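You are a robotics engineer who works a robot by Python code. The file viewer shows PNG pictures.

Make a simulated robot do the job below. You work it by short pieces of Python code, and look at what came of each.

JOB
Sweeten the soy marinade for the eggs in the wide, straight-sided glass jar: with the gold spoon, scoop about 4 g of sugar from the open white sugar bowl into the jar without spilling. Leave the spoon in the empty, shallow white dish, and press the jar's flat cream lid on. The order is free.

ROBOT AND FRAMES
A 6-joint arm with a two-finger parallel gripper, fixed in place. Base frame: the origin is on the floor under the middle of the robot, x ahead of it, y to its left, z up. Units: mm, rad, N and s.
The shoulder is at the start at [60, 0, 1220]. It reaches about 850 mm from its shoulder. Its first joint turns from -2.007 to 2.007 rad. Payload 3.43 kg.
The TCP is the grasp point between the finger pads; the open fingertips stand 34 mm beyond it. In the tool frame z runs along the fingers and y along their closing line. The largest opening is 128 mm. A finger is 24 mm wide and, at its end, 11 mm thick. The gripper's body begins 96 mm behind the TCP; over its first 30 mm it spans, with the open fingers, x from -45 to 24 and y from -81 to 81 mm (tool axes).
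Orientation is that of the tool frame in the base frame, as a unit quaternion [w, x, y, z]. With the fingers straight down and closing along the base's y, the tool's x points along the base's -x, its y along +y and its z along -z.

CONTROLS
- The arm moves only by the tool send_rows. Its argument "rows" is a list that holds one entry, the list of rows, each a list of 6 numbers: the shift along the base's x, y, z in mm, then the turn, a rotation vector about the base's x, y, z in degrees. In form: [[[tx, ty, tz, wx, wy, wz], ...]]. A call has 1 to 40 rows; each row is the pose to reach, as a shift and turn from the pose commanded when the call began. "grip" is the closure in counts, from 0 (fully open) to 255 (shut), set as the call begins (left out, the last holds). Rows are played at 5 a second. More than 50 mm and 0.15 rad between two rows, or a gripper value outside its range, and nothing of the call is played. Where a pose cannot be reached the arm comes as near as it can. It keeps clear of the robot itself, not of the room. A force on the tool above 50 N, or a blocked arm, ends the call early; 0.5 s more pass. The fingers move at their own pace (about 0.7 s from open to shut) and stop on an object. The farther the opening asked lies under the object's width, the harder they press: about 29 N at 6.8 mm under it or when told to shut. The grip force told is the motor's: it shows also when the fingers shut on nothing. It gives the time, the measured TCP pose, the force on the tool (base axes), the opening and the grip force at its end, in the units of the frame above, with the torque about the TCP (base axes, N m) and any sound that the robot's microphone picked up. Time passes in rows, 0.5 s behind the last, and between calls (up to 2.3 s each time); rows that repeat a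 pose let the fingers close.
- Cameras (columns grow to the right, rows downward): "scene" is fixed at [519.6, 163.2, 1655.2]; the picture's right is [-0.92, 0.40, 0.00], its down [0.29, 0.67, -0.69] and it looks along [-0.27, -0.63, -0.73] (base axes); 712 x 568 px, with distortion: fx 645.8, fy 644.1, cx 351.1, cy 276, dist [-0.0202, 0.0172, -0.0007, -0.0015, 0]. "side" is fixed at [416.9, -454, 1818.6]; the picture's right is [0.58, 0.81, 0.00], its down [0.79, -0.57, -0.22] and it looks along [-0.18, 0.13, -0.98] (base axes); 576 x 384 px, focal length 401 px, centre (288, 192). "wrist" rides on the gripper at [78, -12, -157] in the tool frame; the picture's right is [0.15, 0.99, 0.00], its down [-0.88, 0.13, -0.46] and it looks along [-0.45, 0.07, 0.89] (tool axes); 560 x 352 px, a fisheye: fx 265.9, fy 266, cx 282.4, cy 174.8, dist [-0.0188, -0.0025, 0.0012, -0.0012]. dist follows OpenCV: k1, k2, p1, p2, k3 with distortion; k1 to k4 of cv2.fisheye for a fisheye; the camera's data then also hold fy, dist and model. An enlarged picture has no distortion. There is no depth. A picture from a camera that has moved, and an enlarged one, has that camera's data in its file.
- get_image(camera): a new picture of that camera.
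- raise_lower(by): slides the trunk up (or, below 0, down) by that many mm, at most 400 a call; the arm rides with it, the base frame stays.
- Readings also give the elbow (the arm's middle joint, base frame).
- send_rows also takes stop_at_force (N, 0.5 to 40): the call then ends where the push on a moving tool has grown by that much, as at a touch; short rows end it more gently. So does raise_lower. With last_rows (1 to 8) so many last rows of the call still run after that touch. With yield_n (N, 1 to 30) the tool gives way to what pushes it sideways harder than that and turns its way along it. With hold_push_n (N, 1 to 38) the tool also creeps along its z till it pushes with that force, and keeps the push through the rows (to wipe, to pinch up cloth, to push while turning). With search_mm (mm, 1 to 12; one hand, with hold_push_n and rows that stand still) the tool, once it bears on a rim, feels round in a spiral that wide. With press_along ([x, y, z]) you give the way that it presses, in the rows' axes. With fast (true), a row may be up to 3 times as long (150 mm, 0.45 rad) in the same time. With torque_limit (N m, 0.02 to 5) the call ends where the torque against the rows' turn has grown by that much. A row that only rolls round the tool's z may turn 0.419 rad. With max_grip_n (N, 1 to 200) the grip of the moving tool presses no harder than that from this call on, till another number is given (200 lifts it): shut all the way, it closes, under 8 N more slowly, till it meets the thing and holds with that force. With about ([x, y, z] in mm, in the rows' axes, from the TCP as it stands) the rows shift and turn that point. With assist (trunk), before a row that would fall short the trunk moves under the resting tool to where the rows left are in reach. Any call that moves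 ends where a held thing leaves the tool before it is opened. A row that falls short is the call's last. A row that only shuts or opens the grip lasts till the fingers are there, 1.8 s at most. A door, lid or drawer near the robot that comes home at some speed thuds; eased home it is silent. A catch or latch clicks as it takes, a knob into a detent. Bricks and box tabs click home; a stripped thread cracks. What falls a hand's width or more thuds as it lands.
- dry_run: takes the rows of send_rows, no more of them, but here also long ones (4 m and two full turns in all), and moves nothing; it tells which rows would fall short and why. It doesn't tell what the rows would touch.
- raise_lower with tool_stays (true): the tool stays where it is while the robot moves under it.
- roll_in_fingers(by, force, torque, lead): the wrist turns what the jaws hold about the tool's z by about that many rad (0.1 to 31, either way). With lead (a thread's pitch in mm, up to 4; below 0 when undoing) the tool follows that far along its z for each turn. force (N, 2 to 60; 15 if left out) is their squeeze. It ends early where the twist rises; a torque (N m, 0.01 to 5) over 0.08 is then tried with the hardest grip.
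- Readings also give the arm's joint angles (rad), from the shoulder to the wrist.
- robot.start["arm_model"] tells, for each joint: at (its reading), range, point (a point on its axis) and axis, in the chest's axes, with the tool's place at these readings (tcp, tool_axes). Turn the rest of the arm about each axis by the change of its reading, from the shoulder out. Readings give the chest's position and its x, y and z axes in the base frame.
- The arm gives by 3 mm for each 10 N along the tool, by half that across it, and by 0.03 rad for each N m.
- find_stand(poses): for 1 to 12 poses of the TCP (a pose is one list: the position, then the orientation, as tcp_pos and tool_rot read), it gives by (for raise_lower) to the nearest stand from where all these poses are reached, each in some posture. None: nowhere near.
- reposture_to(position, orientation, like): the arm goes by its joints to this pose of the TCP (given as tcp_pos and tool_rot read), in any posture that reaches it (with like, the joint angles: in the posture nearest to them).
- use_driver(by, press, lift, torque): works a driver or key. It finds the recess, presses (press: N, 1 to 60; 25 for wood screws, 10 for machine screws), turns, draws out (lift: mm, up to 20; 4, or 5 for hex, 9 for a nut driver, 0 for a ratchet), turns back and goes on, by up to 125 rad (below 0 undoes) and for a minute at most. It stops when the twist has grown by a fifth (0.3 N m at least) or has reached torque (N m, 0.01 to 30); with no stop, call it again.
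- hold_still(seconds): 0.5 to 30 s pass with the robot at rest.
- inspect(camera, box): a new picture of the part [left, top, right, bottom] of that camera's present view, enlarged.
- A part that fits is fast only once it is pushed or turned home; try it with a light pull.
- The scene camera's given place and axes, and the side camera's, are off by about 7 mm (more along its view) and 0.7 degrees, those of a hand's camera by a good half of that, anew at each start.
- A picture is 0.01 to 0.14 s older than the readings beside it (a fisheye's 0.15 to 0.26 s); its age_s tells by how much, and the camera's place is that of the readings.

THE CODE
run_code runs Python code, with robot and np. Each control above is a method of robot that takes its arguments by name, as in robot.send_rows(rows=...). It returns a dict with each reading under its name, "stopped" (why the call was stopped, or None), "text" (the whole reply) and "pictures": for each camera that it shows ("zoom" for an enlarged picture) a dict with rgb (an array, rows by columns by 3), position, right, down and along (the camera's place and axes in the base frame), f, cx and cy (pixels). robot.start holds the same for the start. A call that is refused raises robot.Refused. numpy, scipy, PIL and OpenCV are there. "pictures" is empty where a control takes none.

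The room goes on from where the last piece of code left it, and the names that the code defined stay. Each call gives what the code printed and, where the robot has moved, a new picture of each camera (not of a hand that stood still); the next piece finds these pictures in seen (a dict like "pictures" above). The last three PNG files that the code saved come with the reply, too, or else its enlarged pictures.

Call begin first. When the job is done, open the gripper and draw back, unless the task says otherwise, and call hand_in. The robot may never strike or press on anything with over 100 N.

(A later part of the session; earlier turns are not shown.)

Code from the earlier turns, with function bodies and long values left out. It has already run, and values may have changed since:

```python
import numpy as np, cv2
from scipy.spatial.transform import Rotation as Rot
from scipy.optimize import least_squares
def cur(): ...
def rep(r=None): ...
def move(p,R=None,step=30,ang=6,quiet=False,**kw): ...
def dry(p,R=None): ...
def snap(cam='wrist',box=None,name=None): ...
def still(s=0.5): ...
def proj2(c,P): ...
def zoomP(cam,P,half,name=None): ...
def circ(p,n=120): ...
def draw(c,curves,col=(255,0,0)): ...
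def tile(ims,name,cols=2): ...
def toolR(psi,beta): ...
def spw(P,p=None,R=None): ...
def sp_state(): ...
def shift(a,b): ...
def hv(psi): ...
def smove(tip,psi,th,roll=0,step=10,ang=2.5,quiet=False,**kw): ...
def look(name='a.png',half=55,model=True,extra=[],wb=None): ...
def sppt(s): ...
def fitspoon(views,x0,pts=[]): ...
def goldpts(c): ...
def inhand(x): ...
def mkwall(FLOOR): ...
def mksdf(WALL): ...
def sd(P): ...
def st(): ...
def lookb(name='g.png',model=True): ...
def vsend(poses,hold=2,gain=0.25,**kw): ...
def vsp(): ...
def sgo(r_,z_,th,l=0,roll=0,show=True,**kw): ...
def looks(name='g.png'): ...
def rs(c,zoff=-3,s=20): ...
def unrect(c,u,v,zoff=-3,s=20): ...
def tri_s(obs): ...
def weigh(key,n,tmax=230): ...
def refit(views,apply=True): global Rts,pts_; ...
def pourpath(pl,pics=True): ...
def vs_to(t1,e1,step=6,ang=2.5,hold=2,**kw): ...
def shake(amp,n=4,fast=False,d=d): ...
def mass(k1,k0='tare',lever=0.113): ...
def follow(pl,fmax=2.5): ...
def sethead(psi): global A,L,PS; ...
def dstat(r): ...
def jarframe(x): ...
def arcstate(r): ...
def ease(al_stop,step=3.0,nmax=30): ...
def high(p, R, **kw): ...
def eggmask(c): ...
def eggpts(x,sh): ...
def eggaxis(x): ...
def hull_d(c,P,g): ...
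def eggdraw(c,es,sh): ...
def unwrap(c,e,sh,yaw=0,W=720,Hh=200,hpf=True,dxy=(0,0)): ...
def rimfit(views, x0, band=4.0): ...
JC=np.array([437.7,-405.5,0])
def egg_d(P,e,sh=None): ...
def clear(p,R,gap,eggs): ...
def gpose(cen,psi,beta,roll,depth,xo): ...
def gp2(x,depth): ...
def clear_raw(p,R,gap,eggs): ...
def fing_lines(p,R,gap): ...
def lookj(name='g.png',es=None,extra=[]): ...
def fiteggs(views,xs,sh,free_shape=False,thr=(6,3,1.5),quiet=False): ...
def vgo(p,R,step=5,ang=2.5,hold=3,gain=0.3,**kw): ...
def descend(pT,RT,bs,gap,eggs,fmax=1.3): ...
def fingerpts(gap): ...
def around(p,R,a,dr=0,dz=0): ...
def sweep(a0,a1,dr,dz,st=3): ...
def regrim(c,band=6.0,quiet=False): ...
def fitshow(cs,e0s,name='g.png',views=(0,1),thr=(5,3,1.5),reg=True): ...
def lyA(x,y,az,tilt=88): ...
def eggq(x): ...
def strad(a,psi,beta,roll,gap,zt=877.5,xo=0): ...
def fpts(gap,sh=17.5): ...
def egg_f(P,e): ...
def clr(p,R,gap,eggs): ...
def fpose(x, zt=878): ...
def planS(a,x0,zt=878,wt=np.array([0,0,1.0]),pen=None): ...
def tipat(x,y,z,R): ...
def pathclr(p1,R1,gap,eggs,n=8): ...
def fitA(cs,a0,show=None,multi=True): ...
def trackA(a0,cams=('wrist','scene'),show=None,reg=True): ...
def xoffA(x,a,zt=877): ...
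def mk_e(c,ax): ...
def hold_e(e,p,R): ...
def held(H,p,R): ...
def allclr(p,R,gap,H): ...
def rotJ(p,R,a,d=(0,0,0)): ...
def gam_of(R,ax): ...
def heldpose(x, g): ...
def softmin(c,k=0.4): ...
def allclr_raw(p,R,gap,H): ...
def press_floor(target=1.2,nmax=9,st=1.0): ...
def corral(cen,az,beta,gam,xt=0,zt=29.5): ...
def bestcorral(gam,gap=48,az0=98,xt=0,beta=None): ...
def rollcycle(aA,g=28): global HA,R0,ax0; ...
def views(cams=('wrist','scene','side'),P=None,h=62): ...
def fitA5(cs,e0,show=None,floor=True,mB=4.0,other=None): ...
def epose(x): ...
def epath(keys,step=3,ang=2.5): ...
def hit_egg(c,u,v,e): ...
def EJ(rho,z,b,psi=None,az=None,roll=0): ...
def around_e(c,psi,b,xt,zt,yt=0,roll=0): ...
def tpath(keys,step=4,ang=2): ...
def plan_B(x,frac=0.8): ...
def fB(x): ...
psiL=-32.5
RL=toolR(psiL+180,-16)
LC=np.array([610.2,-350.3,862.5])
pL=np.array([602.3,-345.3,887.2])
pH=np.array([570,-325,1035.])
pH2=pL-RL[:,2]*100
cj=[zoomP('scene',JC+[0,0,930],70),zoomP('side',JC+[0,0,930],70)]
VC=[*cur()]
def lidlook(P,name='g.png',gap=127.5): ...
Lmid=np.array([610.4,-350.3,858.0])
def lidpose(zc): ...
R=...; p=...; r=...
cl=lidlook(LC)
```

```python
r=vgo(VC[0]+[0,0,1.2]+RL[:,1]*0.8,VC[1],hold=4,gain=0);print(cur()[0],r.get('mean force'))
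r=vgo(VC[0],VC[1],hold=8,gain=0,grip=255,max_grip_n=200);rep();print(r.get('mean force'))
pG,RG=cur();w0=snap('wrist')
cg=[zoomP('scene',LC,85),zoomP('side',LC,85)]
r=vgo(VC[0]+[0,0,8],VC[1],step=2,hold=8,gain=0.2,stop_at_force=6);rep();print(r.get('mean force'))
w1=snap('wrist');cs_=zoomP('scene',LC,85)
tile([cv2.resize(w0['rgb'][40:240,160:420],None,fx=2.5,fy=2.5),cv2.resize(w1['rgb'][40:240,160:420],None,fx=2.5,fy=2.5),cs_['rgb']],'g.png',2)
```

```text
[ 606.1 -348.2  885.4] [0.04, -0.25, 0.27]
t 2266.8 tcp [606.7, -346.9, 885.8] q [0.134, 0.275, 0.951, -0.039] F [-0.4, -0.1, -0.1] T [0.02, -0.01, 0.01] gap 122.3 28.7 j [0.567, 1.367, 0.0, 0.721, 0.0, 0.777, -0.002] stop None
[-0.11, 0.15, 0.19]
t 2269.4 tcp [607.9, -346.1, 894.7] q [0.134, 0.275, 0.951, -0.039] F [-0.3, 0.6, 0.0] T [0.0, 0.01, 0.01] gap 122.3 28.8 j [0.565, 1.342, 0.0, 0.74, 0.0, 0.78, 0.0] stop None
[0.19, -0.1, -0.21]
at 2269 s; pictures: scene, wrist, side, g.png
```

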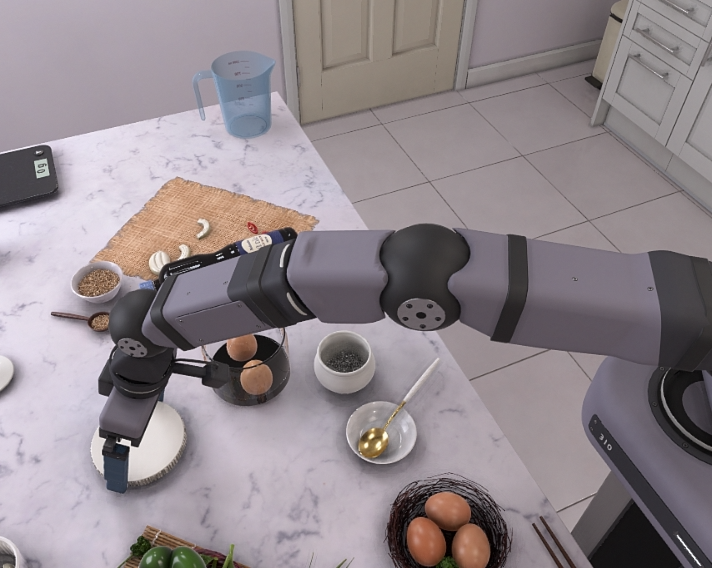

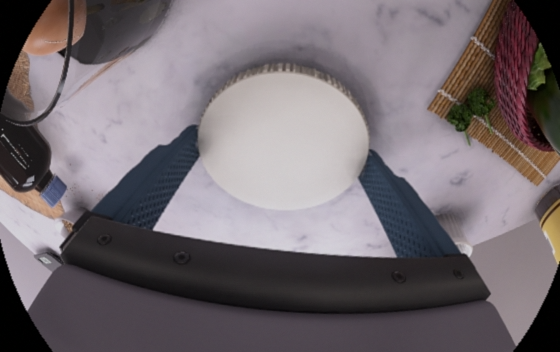

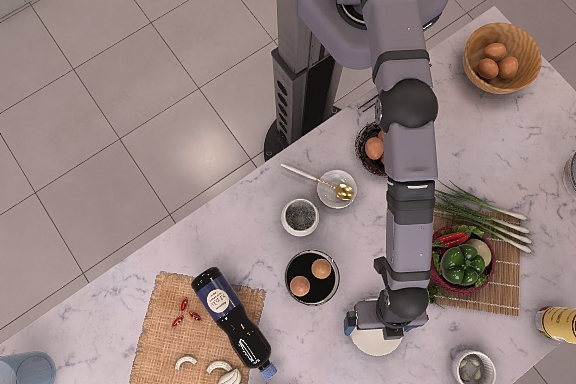

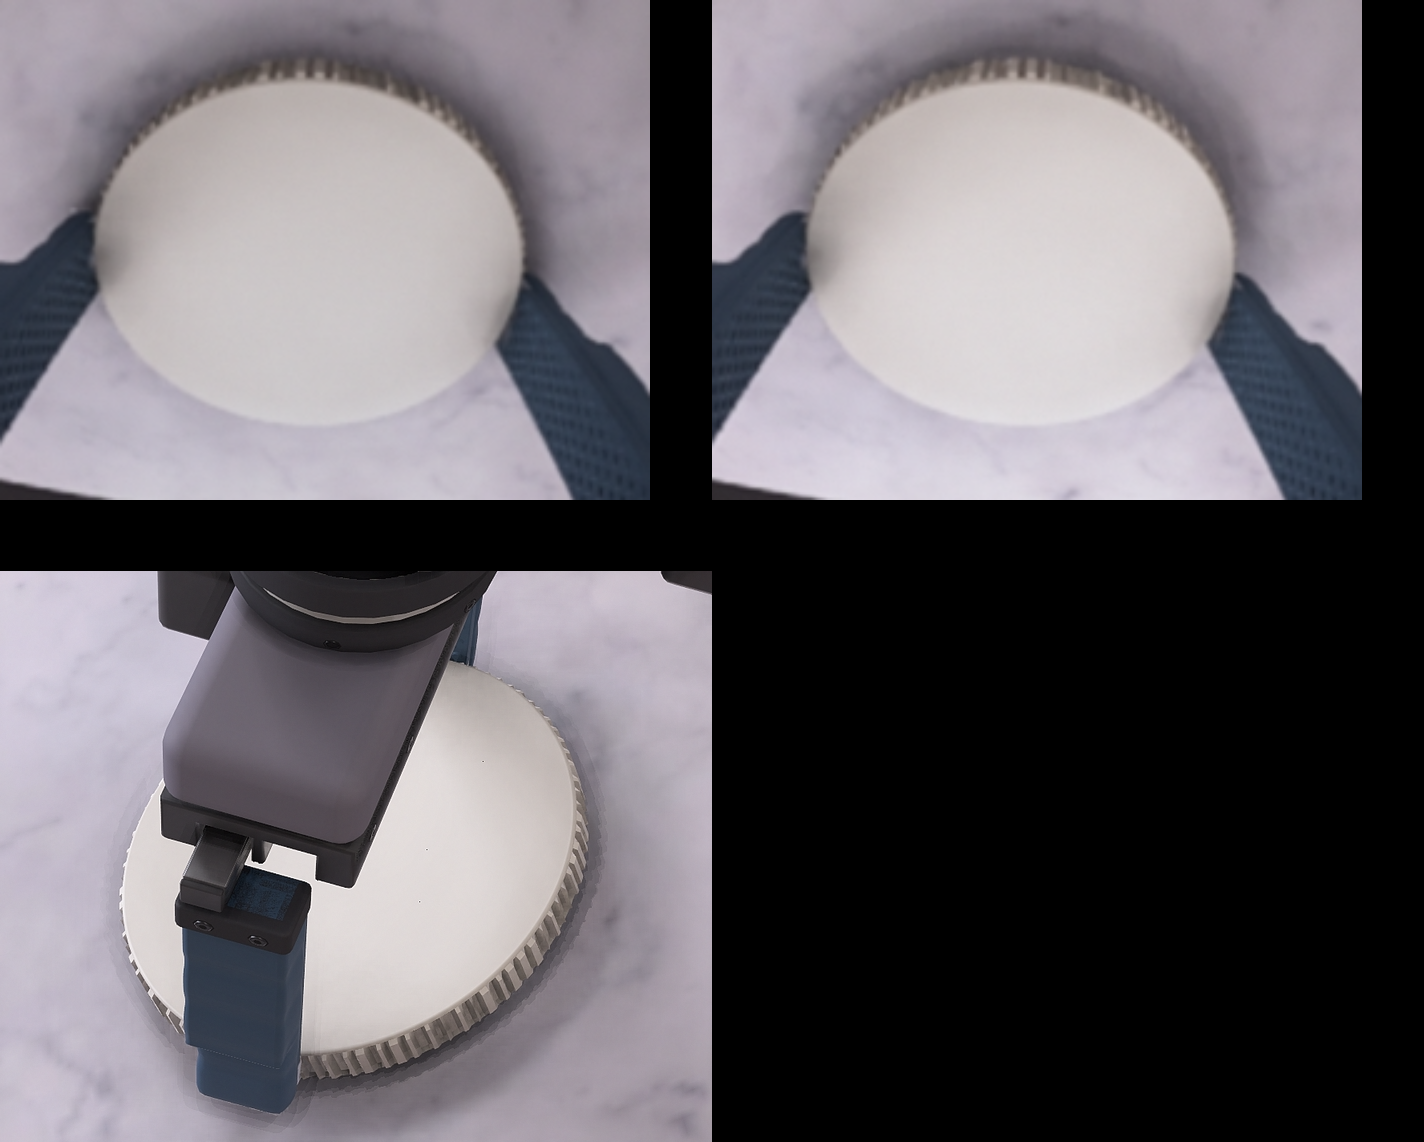

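```python
r=still(4);w2=snap('wrist')
def lidmask_c(w):
    g=cv2.cvtColor(w['rgb'],cv2.COLOR_RGB2GRAY).astype(np.float32);return g[60:95,255:310]
print('shift',cv2.phaseCorrelate(lidmask_c(w0),lidmask_c(w2)),r['finger_gap'])
LT=(np.array([610.3,-350.3,862.5])-pG)@RG;print(LT)
JC=np.array([437.7,-405.7,0])
def lidat(x,y,ztop,R=None):
    R=RG if R is None else R;return np.array([x,y,ztop])-R@LT,R
r=vgo(*lidat(604,-347,995),step=8,hold=2,stop_at_force=8);rep()
if not r['stopped'] and r['finger_gap']>120:
    dry(*lidat(JC[0],JC[1],995));dry(*lidat(JC[0],JC[1],945))
    r=vgo(*lidat(JC[0],JC[1],995),step=8,hold=4,stop_at_force=8);rep()
w3=snap('wrist');print('shift',cv2.phaseCorrelate(lidmask_c(w0),lidmask_c(w3)))
p,R=cur();Lp=p+R@LT;print(Lp)
cl=[zoomP('wrist',Lp,85),zoomP('scene',Lp-[0,0,25],90),zoomP('side',Lp,85)]
tile([draw(c,[circ([*Lp,61.5],90),circ([JC[0],JC[1],944.3,58.1],60)])[:,:700] for c in cl],'g.png',3)
```

```text
shift ((0.040776024661006716, 0.04335387041966143), 0.8882476398238429) 122.3
[ 1.77 -0.94 23.74]
t 2278.9 tcp [599.9, -345.0, 1018.1] q [0.134, 0.275, 0.951, -0.039] F [-0.4, 0.5, 0.1] T [0.0, 0.0, 0.02] gap 122.3 29.0 j [0.567, 1.059, 0.0, 0.878, 0.0, 0.925, -0.002] stop None
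every row is in reach
every row is in reach
t 2286.9 tcp [434.3, -401.3, 1018.6] q [0.134, 0.275, 0.951, -0.039] F [-0.3, 0.6, -0.1] T [-0.01, 0.03, -0.01] gap 122.3 28.7 j [0.859, 0.724, 0.0, 1.515, 0.133, 0.639, -0.391] stop None
shift ((-0.25340029116777885, 0.1656494881837851), 0.6183369744707037)
[ 437.9 -404.7  995.3]
at 2287 s; pictures: scene, wrist, side
```

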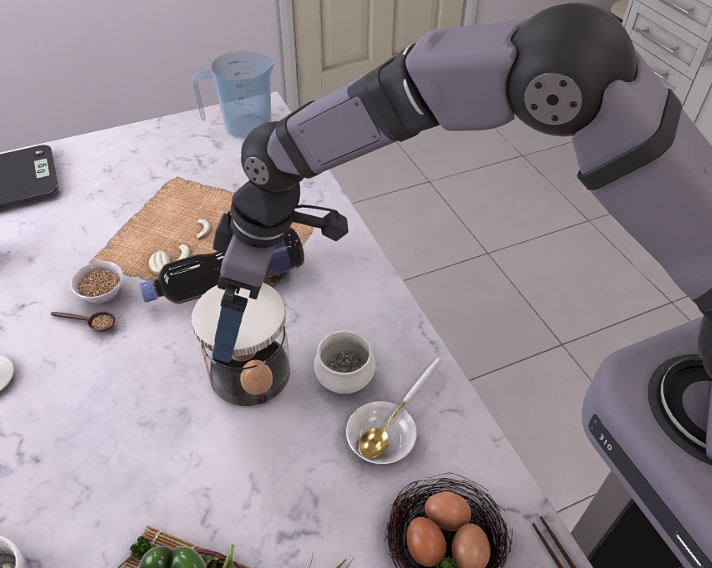

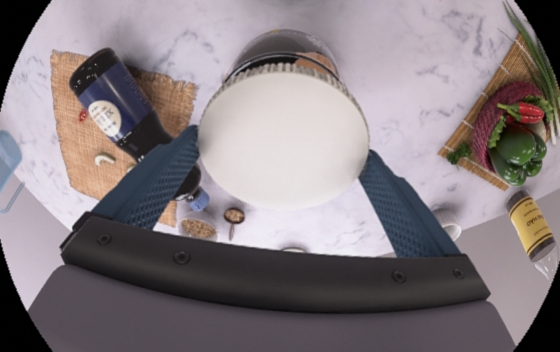

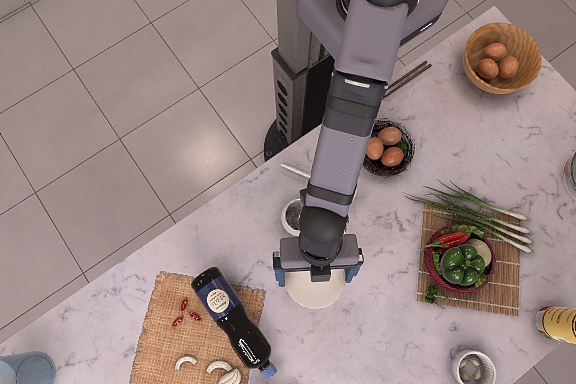

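```python
def lidfit(views,x0,band=3.5,fixr=None,tilt=False):
    x=np.r_[np.array(x0,float),0,0]
    for it in range(3):
        obs_=[]
        for c in views:
            g=cv2.GaussianBlur(cv2.cvtColor(c['rgb'],cv2.COLOR_RGB2GRAY).astype(np.float32),(0,0),0.8);pts=[]
            for a in np.linspace(0,2*np.pi,240,endpoint=False):
                rs_=x[3]+np.arange(band,-band-2,-0.1);P=np.stack([x[0]+rs_*np.cos(a),x[1]+rs_*np.sin(a),x[2]+rs_*(x[4]*np.cos(a)+x[5]*np.sin(a))],1);uv=proj2(c,P)
                if uv.min()<2 or uv[:,0].max()>g.shape[1]-3 or uv[:,1].max()>g.shape[0]-3: continue
                pr=cv2.remap(g,uv[:,:1].astype(np.float32),uv[:,1:].astype(np.float32),cv2.INTER_LINEAR)[:,0]
                if pr[-10:].mean()<0.85*np.percentile(g,90): continue
                dg=pr[4:]-pr[:-4];i=dg[:-15].argmax()
                if dg[i]>4: pts.append(uv[i+2])
            obs_.append((c,np.array(pts)))
        def f(p):
            out=[]
            for c,pts in obs_:
                d=c['along']+np.outer((pts[:,0]-c['cx'])/c['f'],c['right'])+np.outer((pts[:,1]-c['cy'])/c['f'],c['down']);n=np.array([-p[4],-p[5],1])
                t=((p[:3]-c['position'])@n)/(d@n);Q=c['position']+t[:,None]*d;out.append(np.linalg.norm(Q-p[:3],axis=1)-p[3])
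            return np.r_[np.concatenate(out),p[4:]*(0.1 if tilt else 1e4),(p[3]-fixr)*100 if fixr else 0]
        s=least_squares(f,x,loss='soft_l1',f_scale=0.3,x_scale=[1,1,1,1,.02,.02]);x=s.x;band=max(1.5,band*0.6)
    print('lid',x[:4],'slope deg',np.degrees(x[4:]),[len(o[1]) for o in obs_],np.median(np.abs(s.fun)));return x
lidfit(cg,[610.3,-350.3,862.5,61.3]);lidfit(cg,[610.3,-350.3,862.5,61.3],tilt=True)
r=vgo(*lidat(JC[0],JC[1],970),step=4,hold=1,stop_at_force=4)
r=vgo(*lidat(JC[0],JC[1],962),step=2,hold=4,stop_at_force=3);rep();print(r.get('mean force'))
def lidviews(name='g.png'):
    p,R=cur();Lp=p+R@LT;print('by arm',Lp,'tool turn',np.degrees(Rot.from_matrix(R@RG.T).as_rotvec()))
    cl=[zoomP('scene',Lp-[0,0,10],75),zoomP('side',Lp,75),zoomP('wrist',Lp,80)]
    x=lidfit(cl[:2],[*Lp,61.3]);lidfit(cl[:2],[*Lp,61.3],tilt=True)
    tile([draw(c,[circ(x[:4],90),circ([JC[0],JC[1],944.3,58.1],60)])[:,:660] for c in cl],name,3);return cl,x
cl,xl=lidviews()
```

```text
lid [ 610.18 -350.52  863.3    61.63] slope deg [0. 0.] [138, 109] 0.4905087553657772
lid [ 610.24 -350.48  862.19   61.79] slope deg [0.69 1.87] [137, 108] 0.43089373620693294
t 2290.5 tcp [432.5, -402.4, 986.3] q [0.134, 0.275, 0.951, -0.039] F [0.0, 0.5, -1.3] T [0.0, 0.0, -0.02] gap 122.3 28.8 j [0.859, 0.785, 0.0, 1.525, 0.148, 0.567, -0.41] stop None
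[0.19, 0.19, -0.24]
by arm [ 436.1 -405.8  963. ] tool turn [0. 0. 0.]
lid [ 437.76 -404.22  961.48   61.45] slope deg [0. 0.] [163, 99] 0.40697715143978996
lid [ 437.71 -404.13  961.57   61.64] slope deg [0.75 1.1 ] [164, 99] 0.37196454919227406
at 2291 s; pictures: scene, wrist, side, g.png
```

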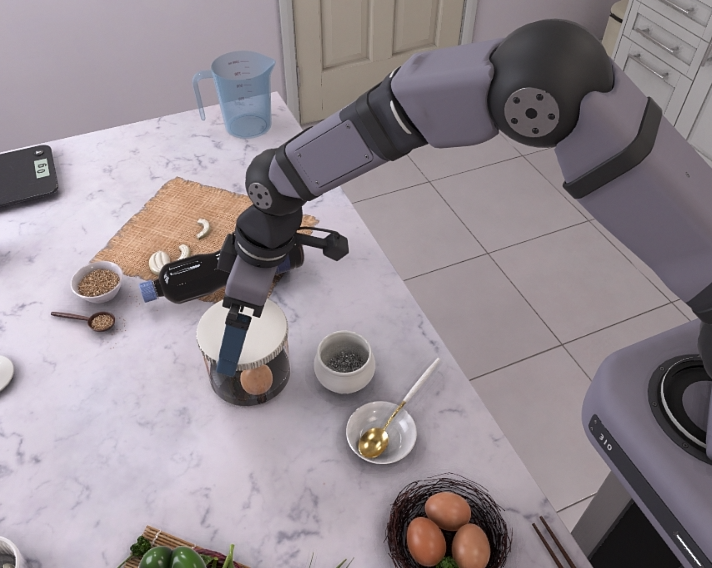

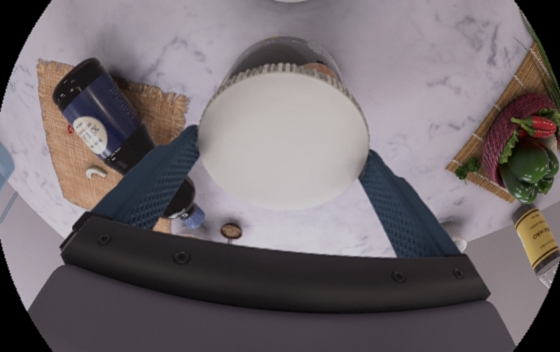

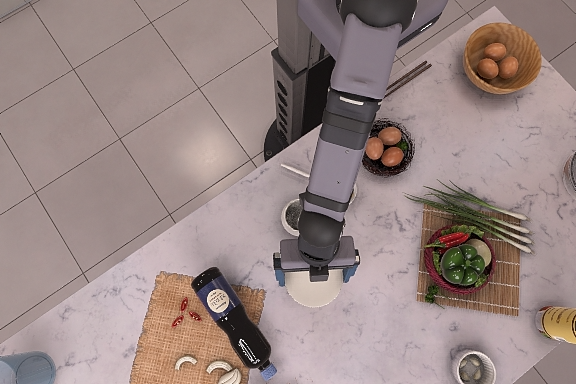

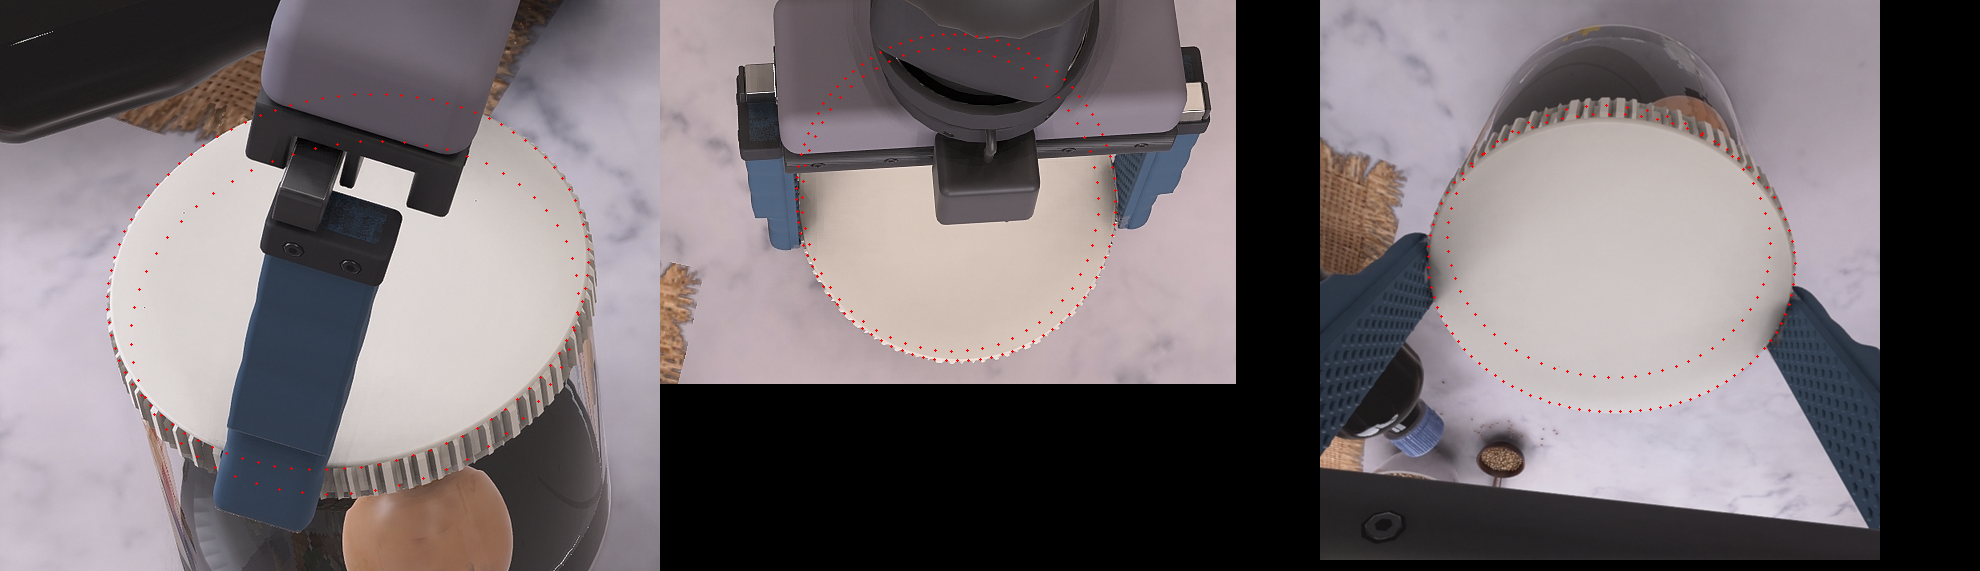

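```python
r=vgo(VC[0]+[0,-1.6,-2],VC[1],step=1,hold=4,gain=0,stop_at_force=3);rep();print(r.get('mean force'))
cl,xl=lidviews()
```

```text
t 2292.1 tcp [433.9, -403.0, 983.4] q [0.134, 0.275, 0.951, -0.039] F [-0.8, 0.3, 0.3] T [0.0, -0.01, 0.04] gap 122.3 29.2 j [0.86, 0.794, 0.0, 1.518, 0.15, 0.567, -0.41] stop None
[-0.03, 0.04, -0.34]
by arm [ 437.5 -406.4  960.1] tool turn [0. 0. 0.]
lid [ 438.31 -405.73  959.33   61.46] slope deg [0. 0.] [163, 99] 0.37637799495858104
lid [ 438.21 -405.64  959.36   61.68] slope deg [0.81 1.07] [163, 99] 0.3691591884660639
at 2292 s; pictures: scene, wrist, side, g.png
```

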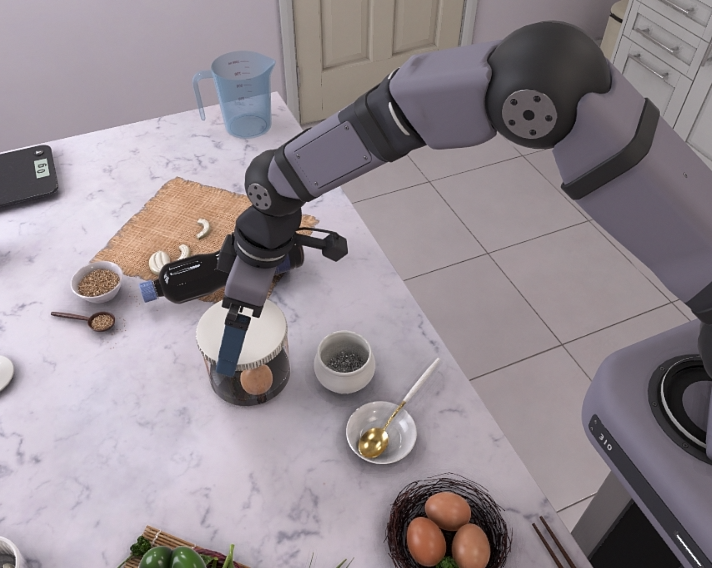

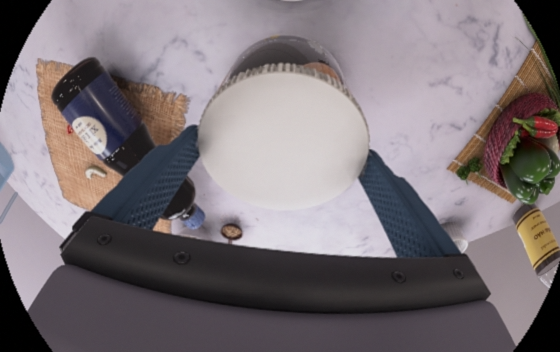

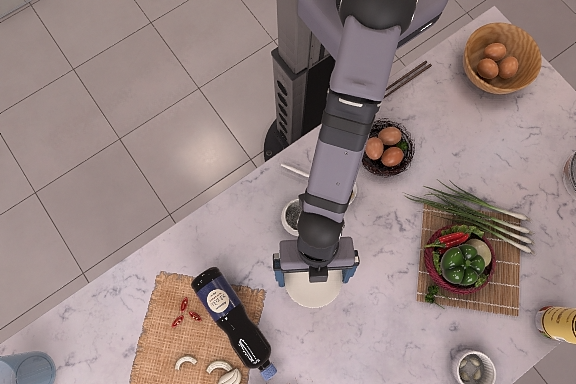

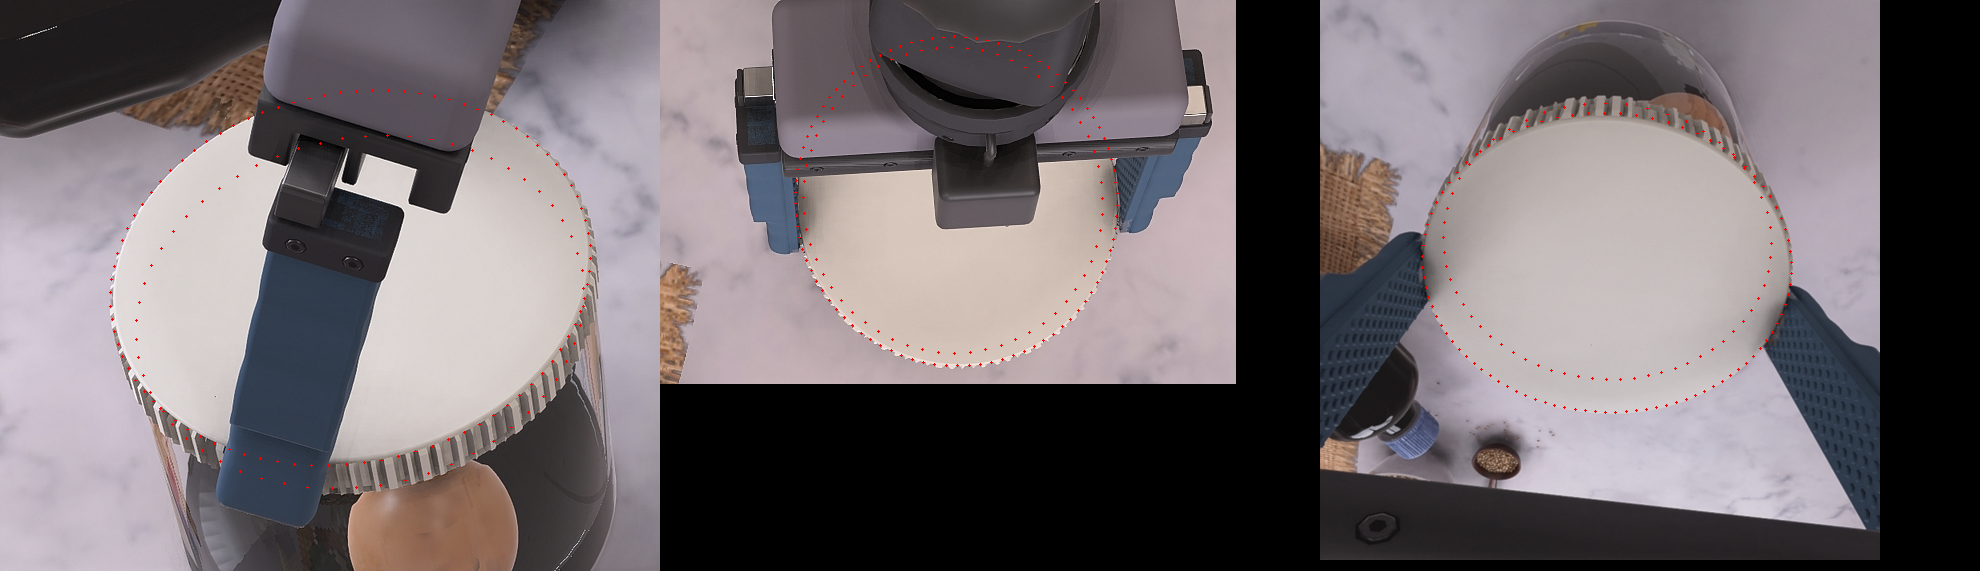

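```python
VC[0]=VC[0]+[0,0,0]
first=True
for k in range(16):
    r=vgo(VC[0]+[-0.4 if first else 0,0,-1.0],VC[1],step=1,hold=4,gain=0,stop_at_force=5);first=False
    p,R=cur();print(k,np.round(p+R@LT,1),r.get('mean force'),r['torque'],r['finger_gap'],r['stopped'] or '',r.get('sound',''))
    if r['stopped'] or np.linalg.norm(r['mean force'])>3.5: break
cl,xl=lidviews()
```

```text
0 [ 437.5 -407.1  957.8] [-0.03, -0.29, -0.43] [0.05, 0.01, 0.02] 122.3  
1 [ 436.  -407.5  957.8] [0.14, 0.03, -0.11] [-0.01, 0.02, -0.01] 122.3  
2 [ 437.9 -406.2  956.6] [0.16, 0.07, 0.1] [-0.01, 0.0, 0.01] 122.3  
3 [ 436.6 -406.9  954. ] [-0.03, 0.13, -0.63] [0.03, -0.01, -0.04] 122.3  
4 [ 436.1 -407.4  956. ] [-0.44, -0.16, -0.22] [-0.03, -0.02, 0.0] 122.3  
5 [ 436.8 -407.8  953.5] [-0.25, 0.36, -0.3] [0.03, 0.02, 0.01] 122.3  
6 [ 437.7 -409.2  951.9] [-0.17, 0.43, -0.03] [0.0, 0.0, 0.0] 122.3  
7 [ 437.5 -407.5  951.1] [-0.08, -0.25, -0.22] [0.02, -0.03, -0.05] 122.3  
8 [ 436.8 -407.1  950.2] [0.12, -0.26, 0.01] [-0.02, 0.01, 0.02] 122.3  
9 [ 436.8 -407.1  950.2] [-0.2, 0.19, -0.6] [-0.01, 0.0, -0.01] 122.3  
10 [ 436.6 -408.7  949.2] [-1.11, 0.65, -0.28] [0.05, 0.05, 0.03] 122.3  
11 [ 436.9 -408.8  949.3] [-1.71, 1.34, -0.51] [0.03, 0.04, -0.03] 122.3  
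12 [ 436.8 -406.5  947.2] [-1.81, 1.0, 0.44] [0.05, 0.11, -0.01] 122.3  
13 [ 437.  -407.3  946.4] [-0.59, 0.25, 0.27] [0.0, 0.0, -0.03] 122.3  
14 [ 437.1 -407.2  946.3] [-0.04, 0.21, 2.01] [-0.02, -0.04, 0.01] 122.3  
15 [ 437.1 -407.2  946.2] [0.01, 0.28, 4.33] [0.0, 0.01, 0.01] 122.3  
by arm [ 437.1 -407.2  946.2] tool turn [ 0.02 -0.   -0.11]
lid [ 438.1  -406.33  945.85   61.49] slope deg [0. 0.] [165, 101] 0.355682816020078
lid [ 438.06 -406.25  945.88   61.65] slope deg [0.89 0.98] [164, 100] 0.32513617810773354
at 2312 s; pictures: scene, wrist, side, g.png
```

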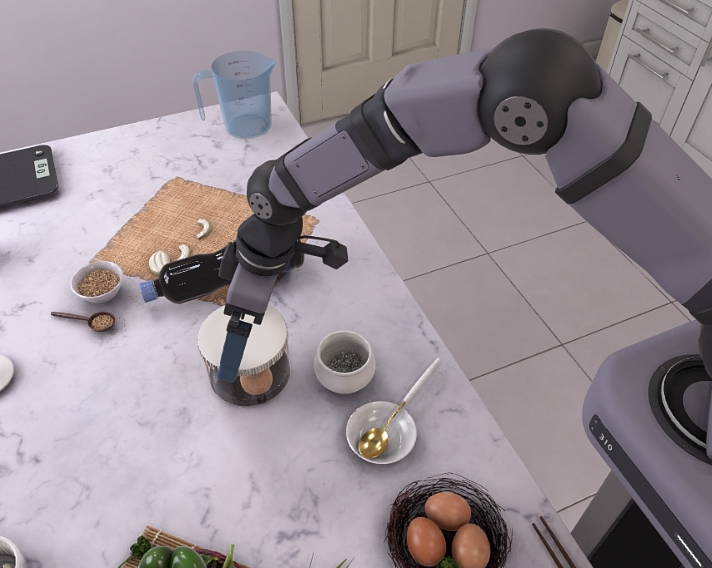

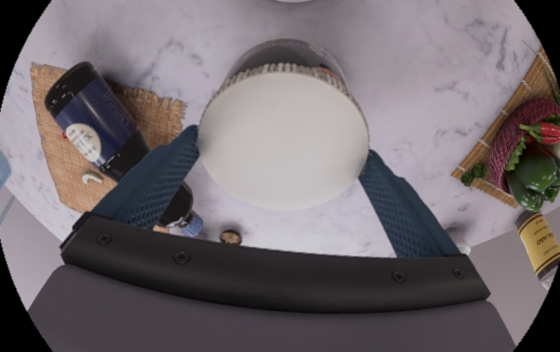

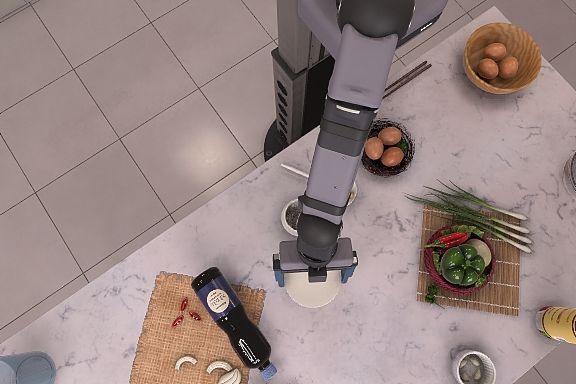

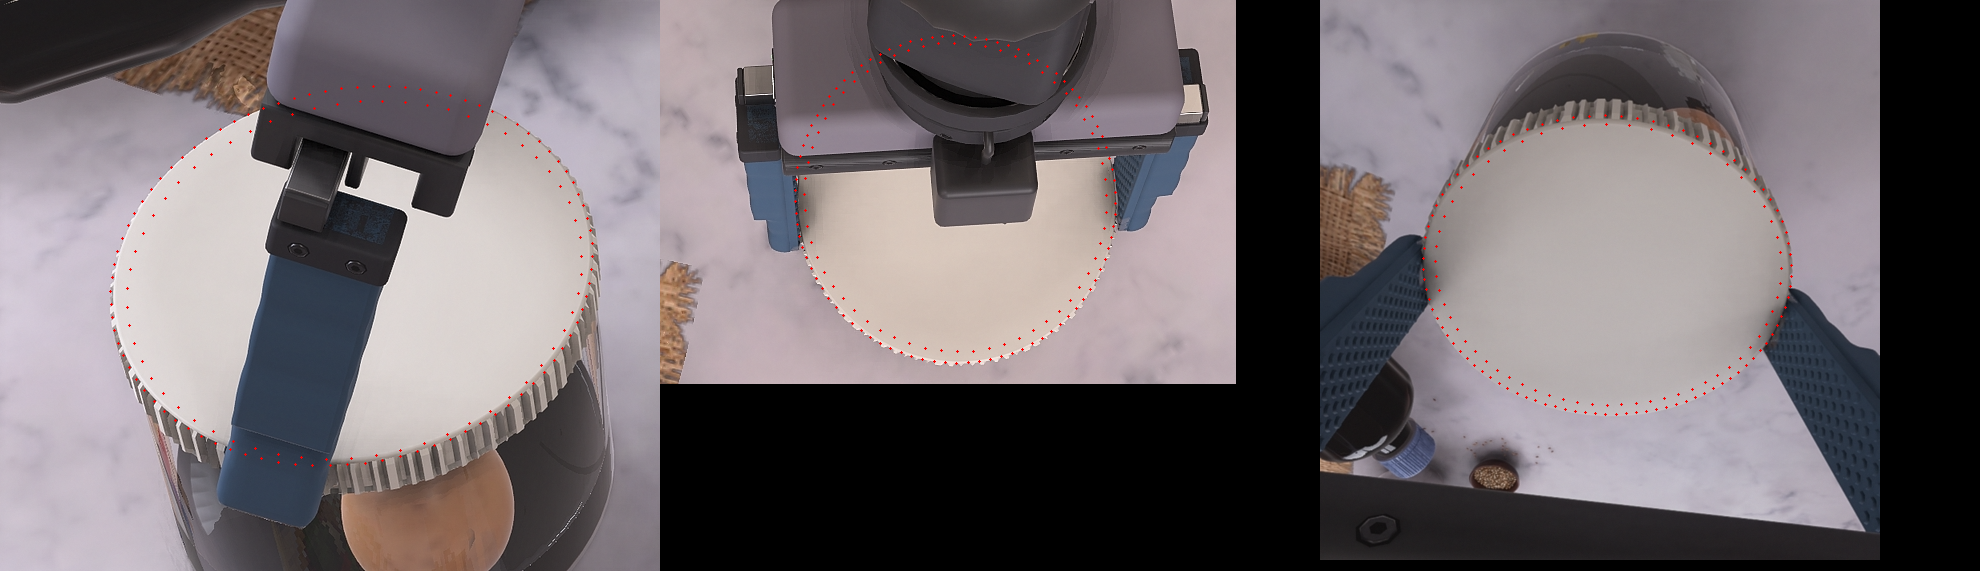

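```python
print(r.keys())
for k in range(8):
    r=vgo(VC[0]+[0,0,-1.2],VC[1],step=1.2,hold=3,gain=0,stop_at_force=12)
    p,R=cur();print(k,np.round(p+R@LT,1),r.get('mean force'),r['torque'],r['finger_gap'],r['stopped'] or '',[l for l in r['text'].split('\n') if 'sound' in l.lower() or 'click' in l.lower() or 'heard' in l.lower()])
    if r['stopped'] or np.linalg.norm(r['mean force'])>18: break
print(r['text'])
cl,xl=lidviews()
```

```text
dict_keys(['stopped', 'text', 'time', 'tcp_pos', 'tool_rot', 'force', 'mean force', 'torque', 'finger_gap', 'grasp_force', 'joint angles', 'elbow', "joints allow a turn about the tool's z of", 'trunk travel left (down, up)', 'chest position', 'chest axes', 'pictures'])
0 [ 437.1 -407.3  946.2] [-0.01, 0.22, 7.59] [0.07, 0.03, -0.05] 122.3  []
1 [ 437.1 -407.3  946.2] [-0.23, 0.38, 7.38] [0.02, 0.02, -0.01] 122.3  []
2 [ 437.1 -407.3  946.2] [0.86, 0.39, 10.6] [0.11, 0.02, 0.03] 122.3  []
3 [ 437.  -407.3  946.2] [1.22, 0.94, 12.46] [0.13, 0.02, 0.01] 122.3  []
4 [ 437.  -407.4  946.2] [-1.27, 1.91, 14.13] [0.08, 0.01, 0.07] 122.3  ['heard: snap']
5 [ 437.  -407.4  946.2] [-2.57, 2.48, 17.63] [0.12, 0.05, -0.06] 122.3  []
6 [ 437.1 -407.4  946.2] [-1.9, 3.11, 19.69] [0.16, 0.04, 0.0] 122.3  []
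time: 2319.9
tcp_pos: [433.3, -403.9, 969.5]
tool_rot: [0.138, 0.276, 0.95, -0.04]
force: [-1.7, 3.7, 19.0]
mean force: [-1.9, 3.11, 19.69]
torque: [0.16, 0.04, 0.0]
finger_gap: 122.3
grasp_force: 28.7
joint angles: [0.862, 0.829, 0.0, 1.513, 0.162, 0.532, -0.426]
elbow: [218.8, -183.3, 1394.4]
joints allow a turn about the tool's z of: [3.316, -2.443]
trunk travel left (down, up): [-900.0, 90.0]
chest position: [-2.4, 2.5, 1221.1]
chest axes: [[1.0, 0.0, 0.0016], [0.0, 1.0, -0.0017], [-0.0016, 0.0017, 1.0]]
by arm [ 437.06 -407.4   946.24] tool turn [-0.22 -0.42 -0.14]
lid [ 438.08 -406.44  945.81   61.48] slope deg [0. 0.] [164, 100] 0.3578997232552652
lid [ 438.02 -406.41  945.94   61.64] slope deg [0.77 1.06] [165, 100] 0.3454402219669319
at 2320 s; pictures: scene, wrist, side, g.png
```

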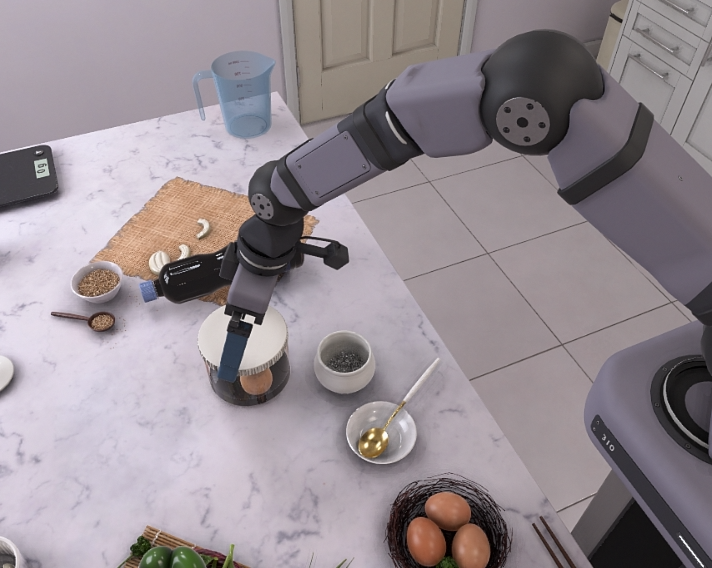

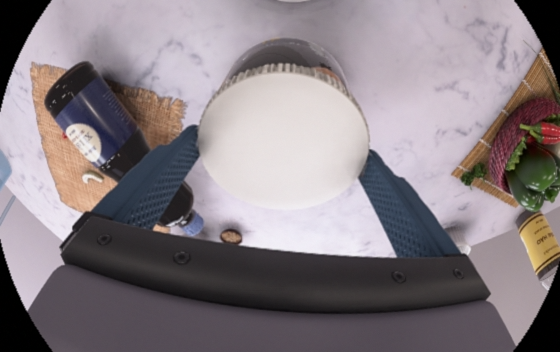

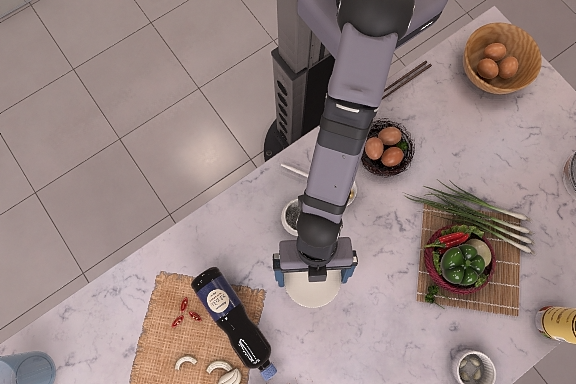

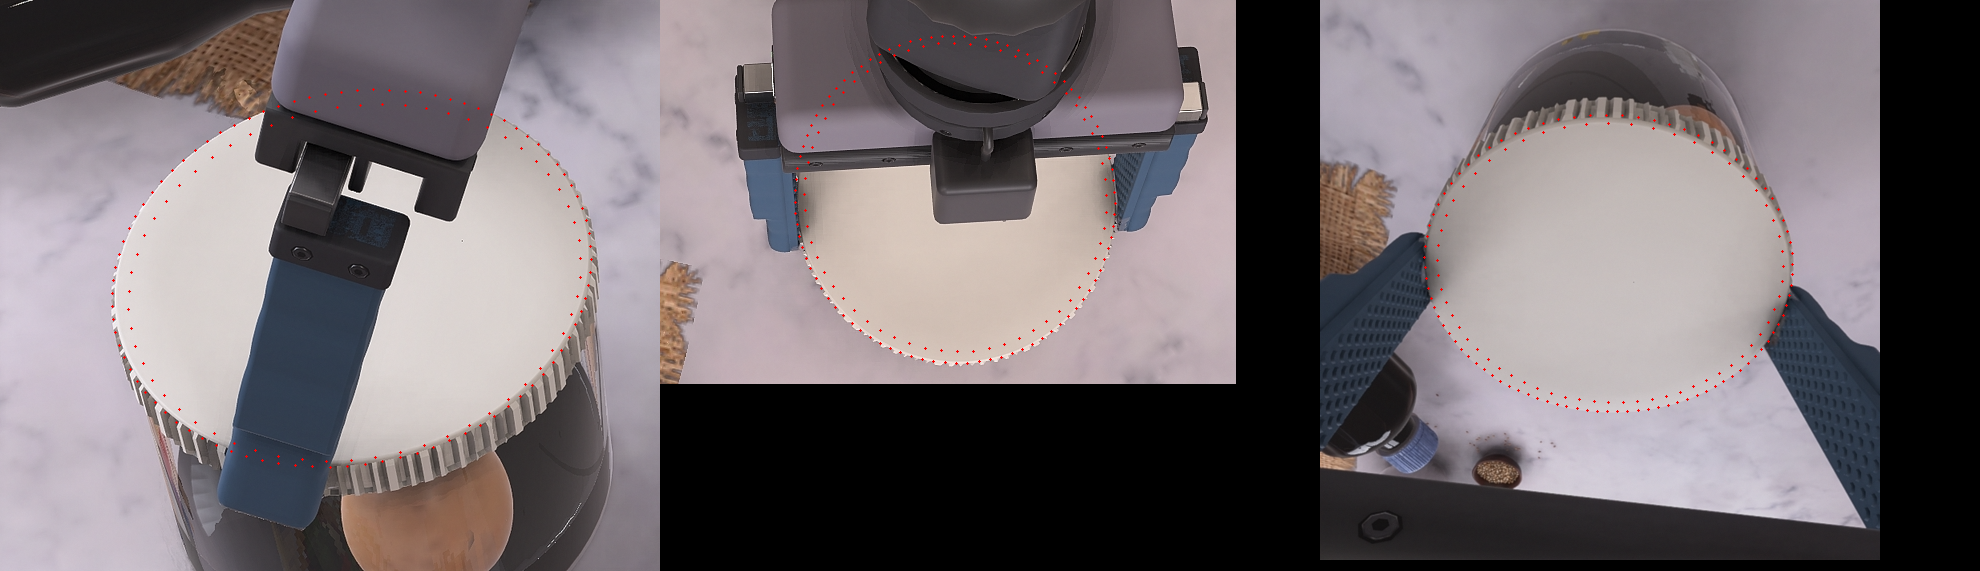

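```python
def heard(r): return [l for l in r['text'].split('\n') if 'heard' in l.lower()]
F=np.array(r['mean force'])
for k in range(22):
    dz=1.5 if F[2]>6 else 0.7
    r=vgo(VC[0]+[np.clip(F[0]*0.15,-.4,.4),np.clip(F[1]*0.15,-.4,.4),dz],VC[1],step=2,hold=4,gain=0)
    F=np.array(r['mean force']);p,R=cur();print(k,np.round(p+R@LT,1),F,r['finger_gap'],r['stopped'] or '',heard(r))
    if r['stopped'] or F[2]<-1.8 or (p+R@LT)[2]>948.5: break
```

```text
0 [ 437.1 -407.4  946.2] [-1.86  2.57 15.99] 122.3  []
1 [ 437.1 -407.3  946.2] [-0.52 -0.12 13.81] 122.3  []
2 [ 437.  -407.3  946.2] [-0.57 -0.62 10.4 ] 122.3  []
3 [ 437.  -407.2  946.3] [-0.29 -0.98  8.8 ] 122.3  []
4 [ 436.9 -407.2  946.4] [0.45 0.1  7.14] 122.3  []
5 [ 436.9 -407.2  946.4] [ 0.66 -1.51  3.49] 122.3  []
6 [ 436.8 -407.2  946.4] [ 0.82 -2.33  1.65] 122.3  []
7 [ 436.9 -407.2  946.3] [ 1.83 -0.85  2.32] 122.3  []
8 [ 436.8 -407.1  946.3] [ 2.43 -0.52  0.56] 122.3  []
9 [ 436.8 -407.2  946.4] [ 0.47  0.4  -0.12] 122.3  []
10 [ 436.9 -407.4  946.4] [-0.22  0.22 -2.72] 122.3  []
at 2332 s; pictures: scene, wrist, side
```

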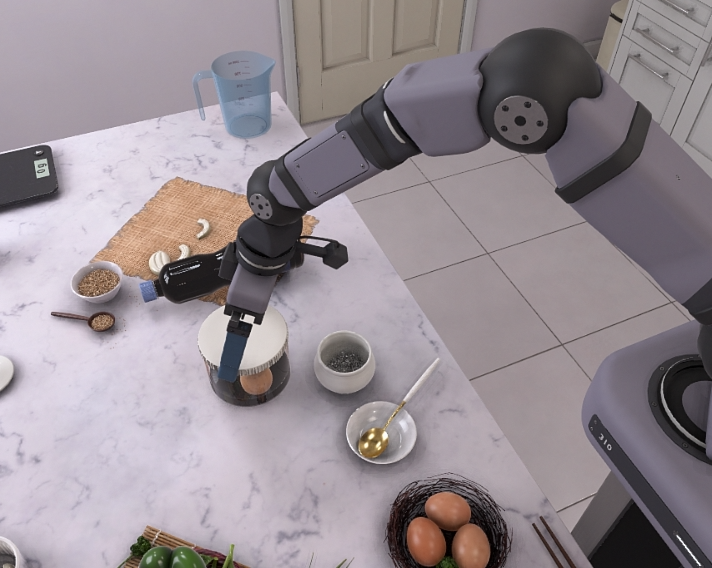

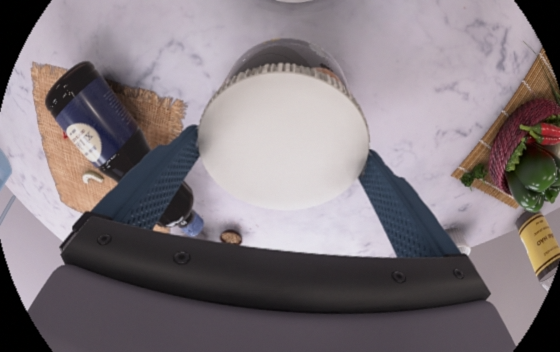

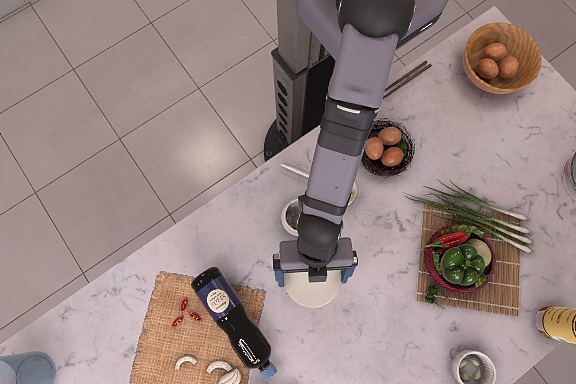

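```python
for k in range(4):
    r=vgo(VC[0]+[0,0,-0.6],VC[1],hold=4,gain=0);F=np.array(r['mean force']);print(F)
    if F[2]>-0.6: break
r=vgo(VC[0],VC[1],hold=6,gain=0,grip=0);rep();print(r.get('mean force'),heard(r))
r=vgo(VC[0]+[0,0,20],VC[1],step=2,hold=2,gain=0.1,stop_at_force=2.5);rep();print(r.get('mean force'),heard(r))
if not r['stopped']:
    r=vgo(VC[0]+[0,0,60],VC[1],step=8,hold=2,stop_at_force=5);rep();print(heard(r))
c1=zoomP('scene',JC+[0,0,905],80);c2=zoomP('wrist',JC+[0,0,915],85);tile([c1['rgb'],c2['rgb']],'g.png',2)
```

```text
[-0.51  0.59 -2.81]
[-0.79 -0.17 -1.19]
[-1.18 -0.11 -0.57]
t 2337.2 tcp [433.1, -403.5, 969.3] q [0.135, 0.277, 0.951, -0.038] F [-0.3, -0.4, 0.1] T [0.03, -0.03, -0.03] gap 128.0 0.1 j [0.862, 0.824, 0.0, 1.517, 0.161, 0.538, -0.422] stop None
[-0.08, -0.19, -0.35] []
t 2339.8 tcp [434.7, -403.9, 989.0] q [0.135, 0.277, 0.951, -0.038] F [0.6, 0.0, 0.8] T [-0.04, -0.03, -0.02] gap 128.0 0.1 j [0.862, 0.78, 0.0, 1.517, 0.15, 0.579, -0.41] stop None
[-0.26, 0.07, 0.18] []
t 2342.8 tcp [433.1, -402.7, 1049.4] q [0.135, 0.277, 0.951, -0.038] F [0.0, 0.4, -0.1] T [0.01, 0.01, -0.01] gap 128.0 0.0 j [0.862, 0.674, 0.0, 1.491, 0.126, 0.712, -0.379] stop None
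[]
at 2343 s; pictures: scene, wrist, side, g.png
```

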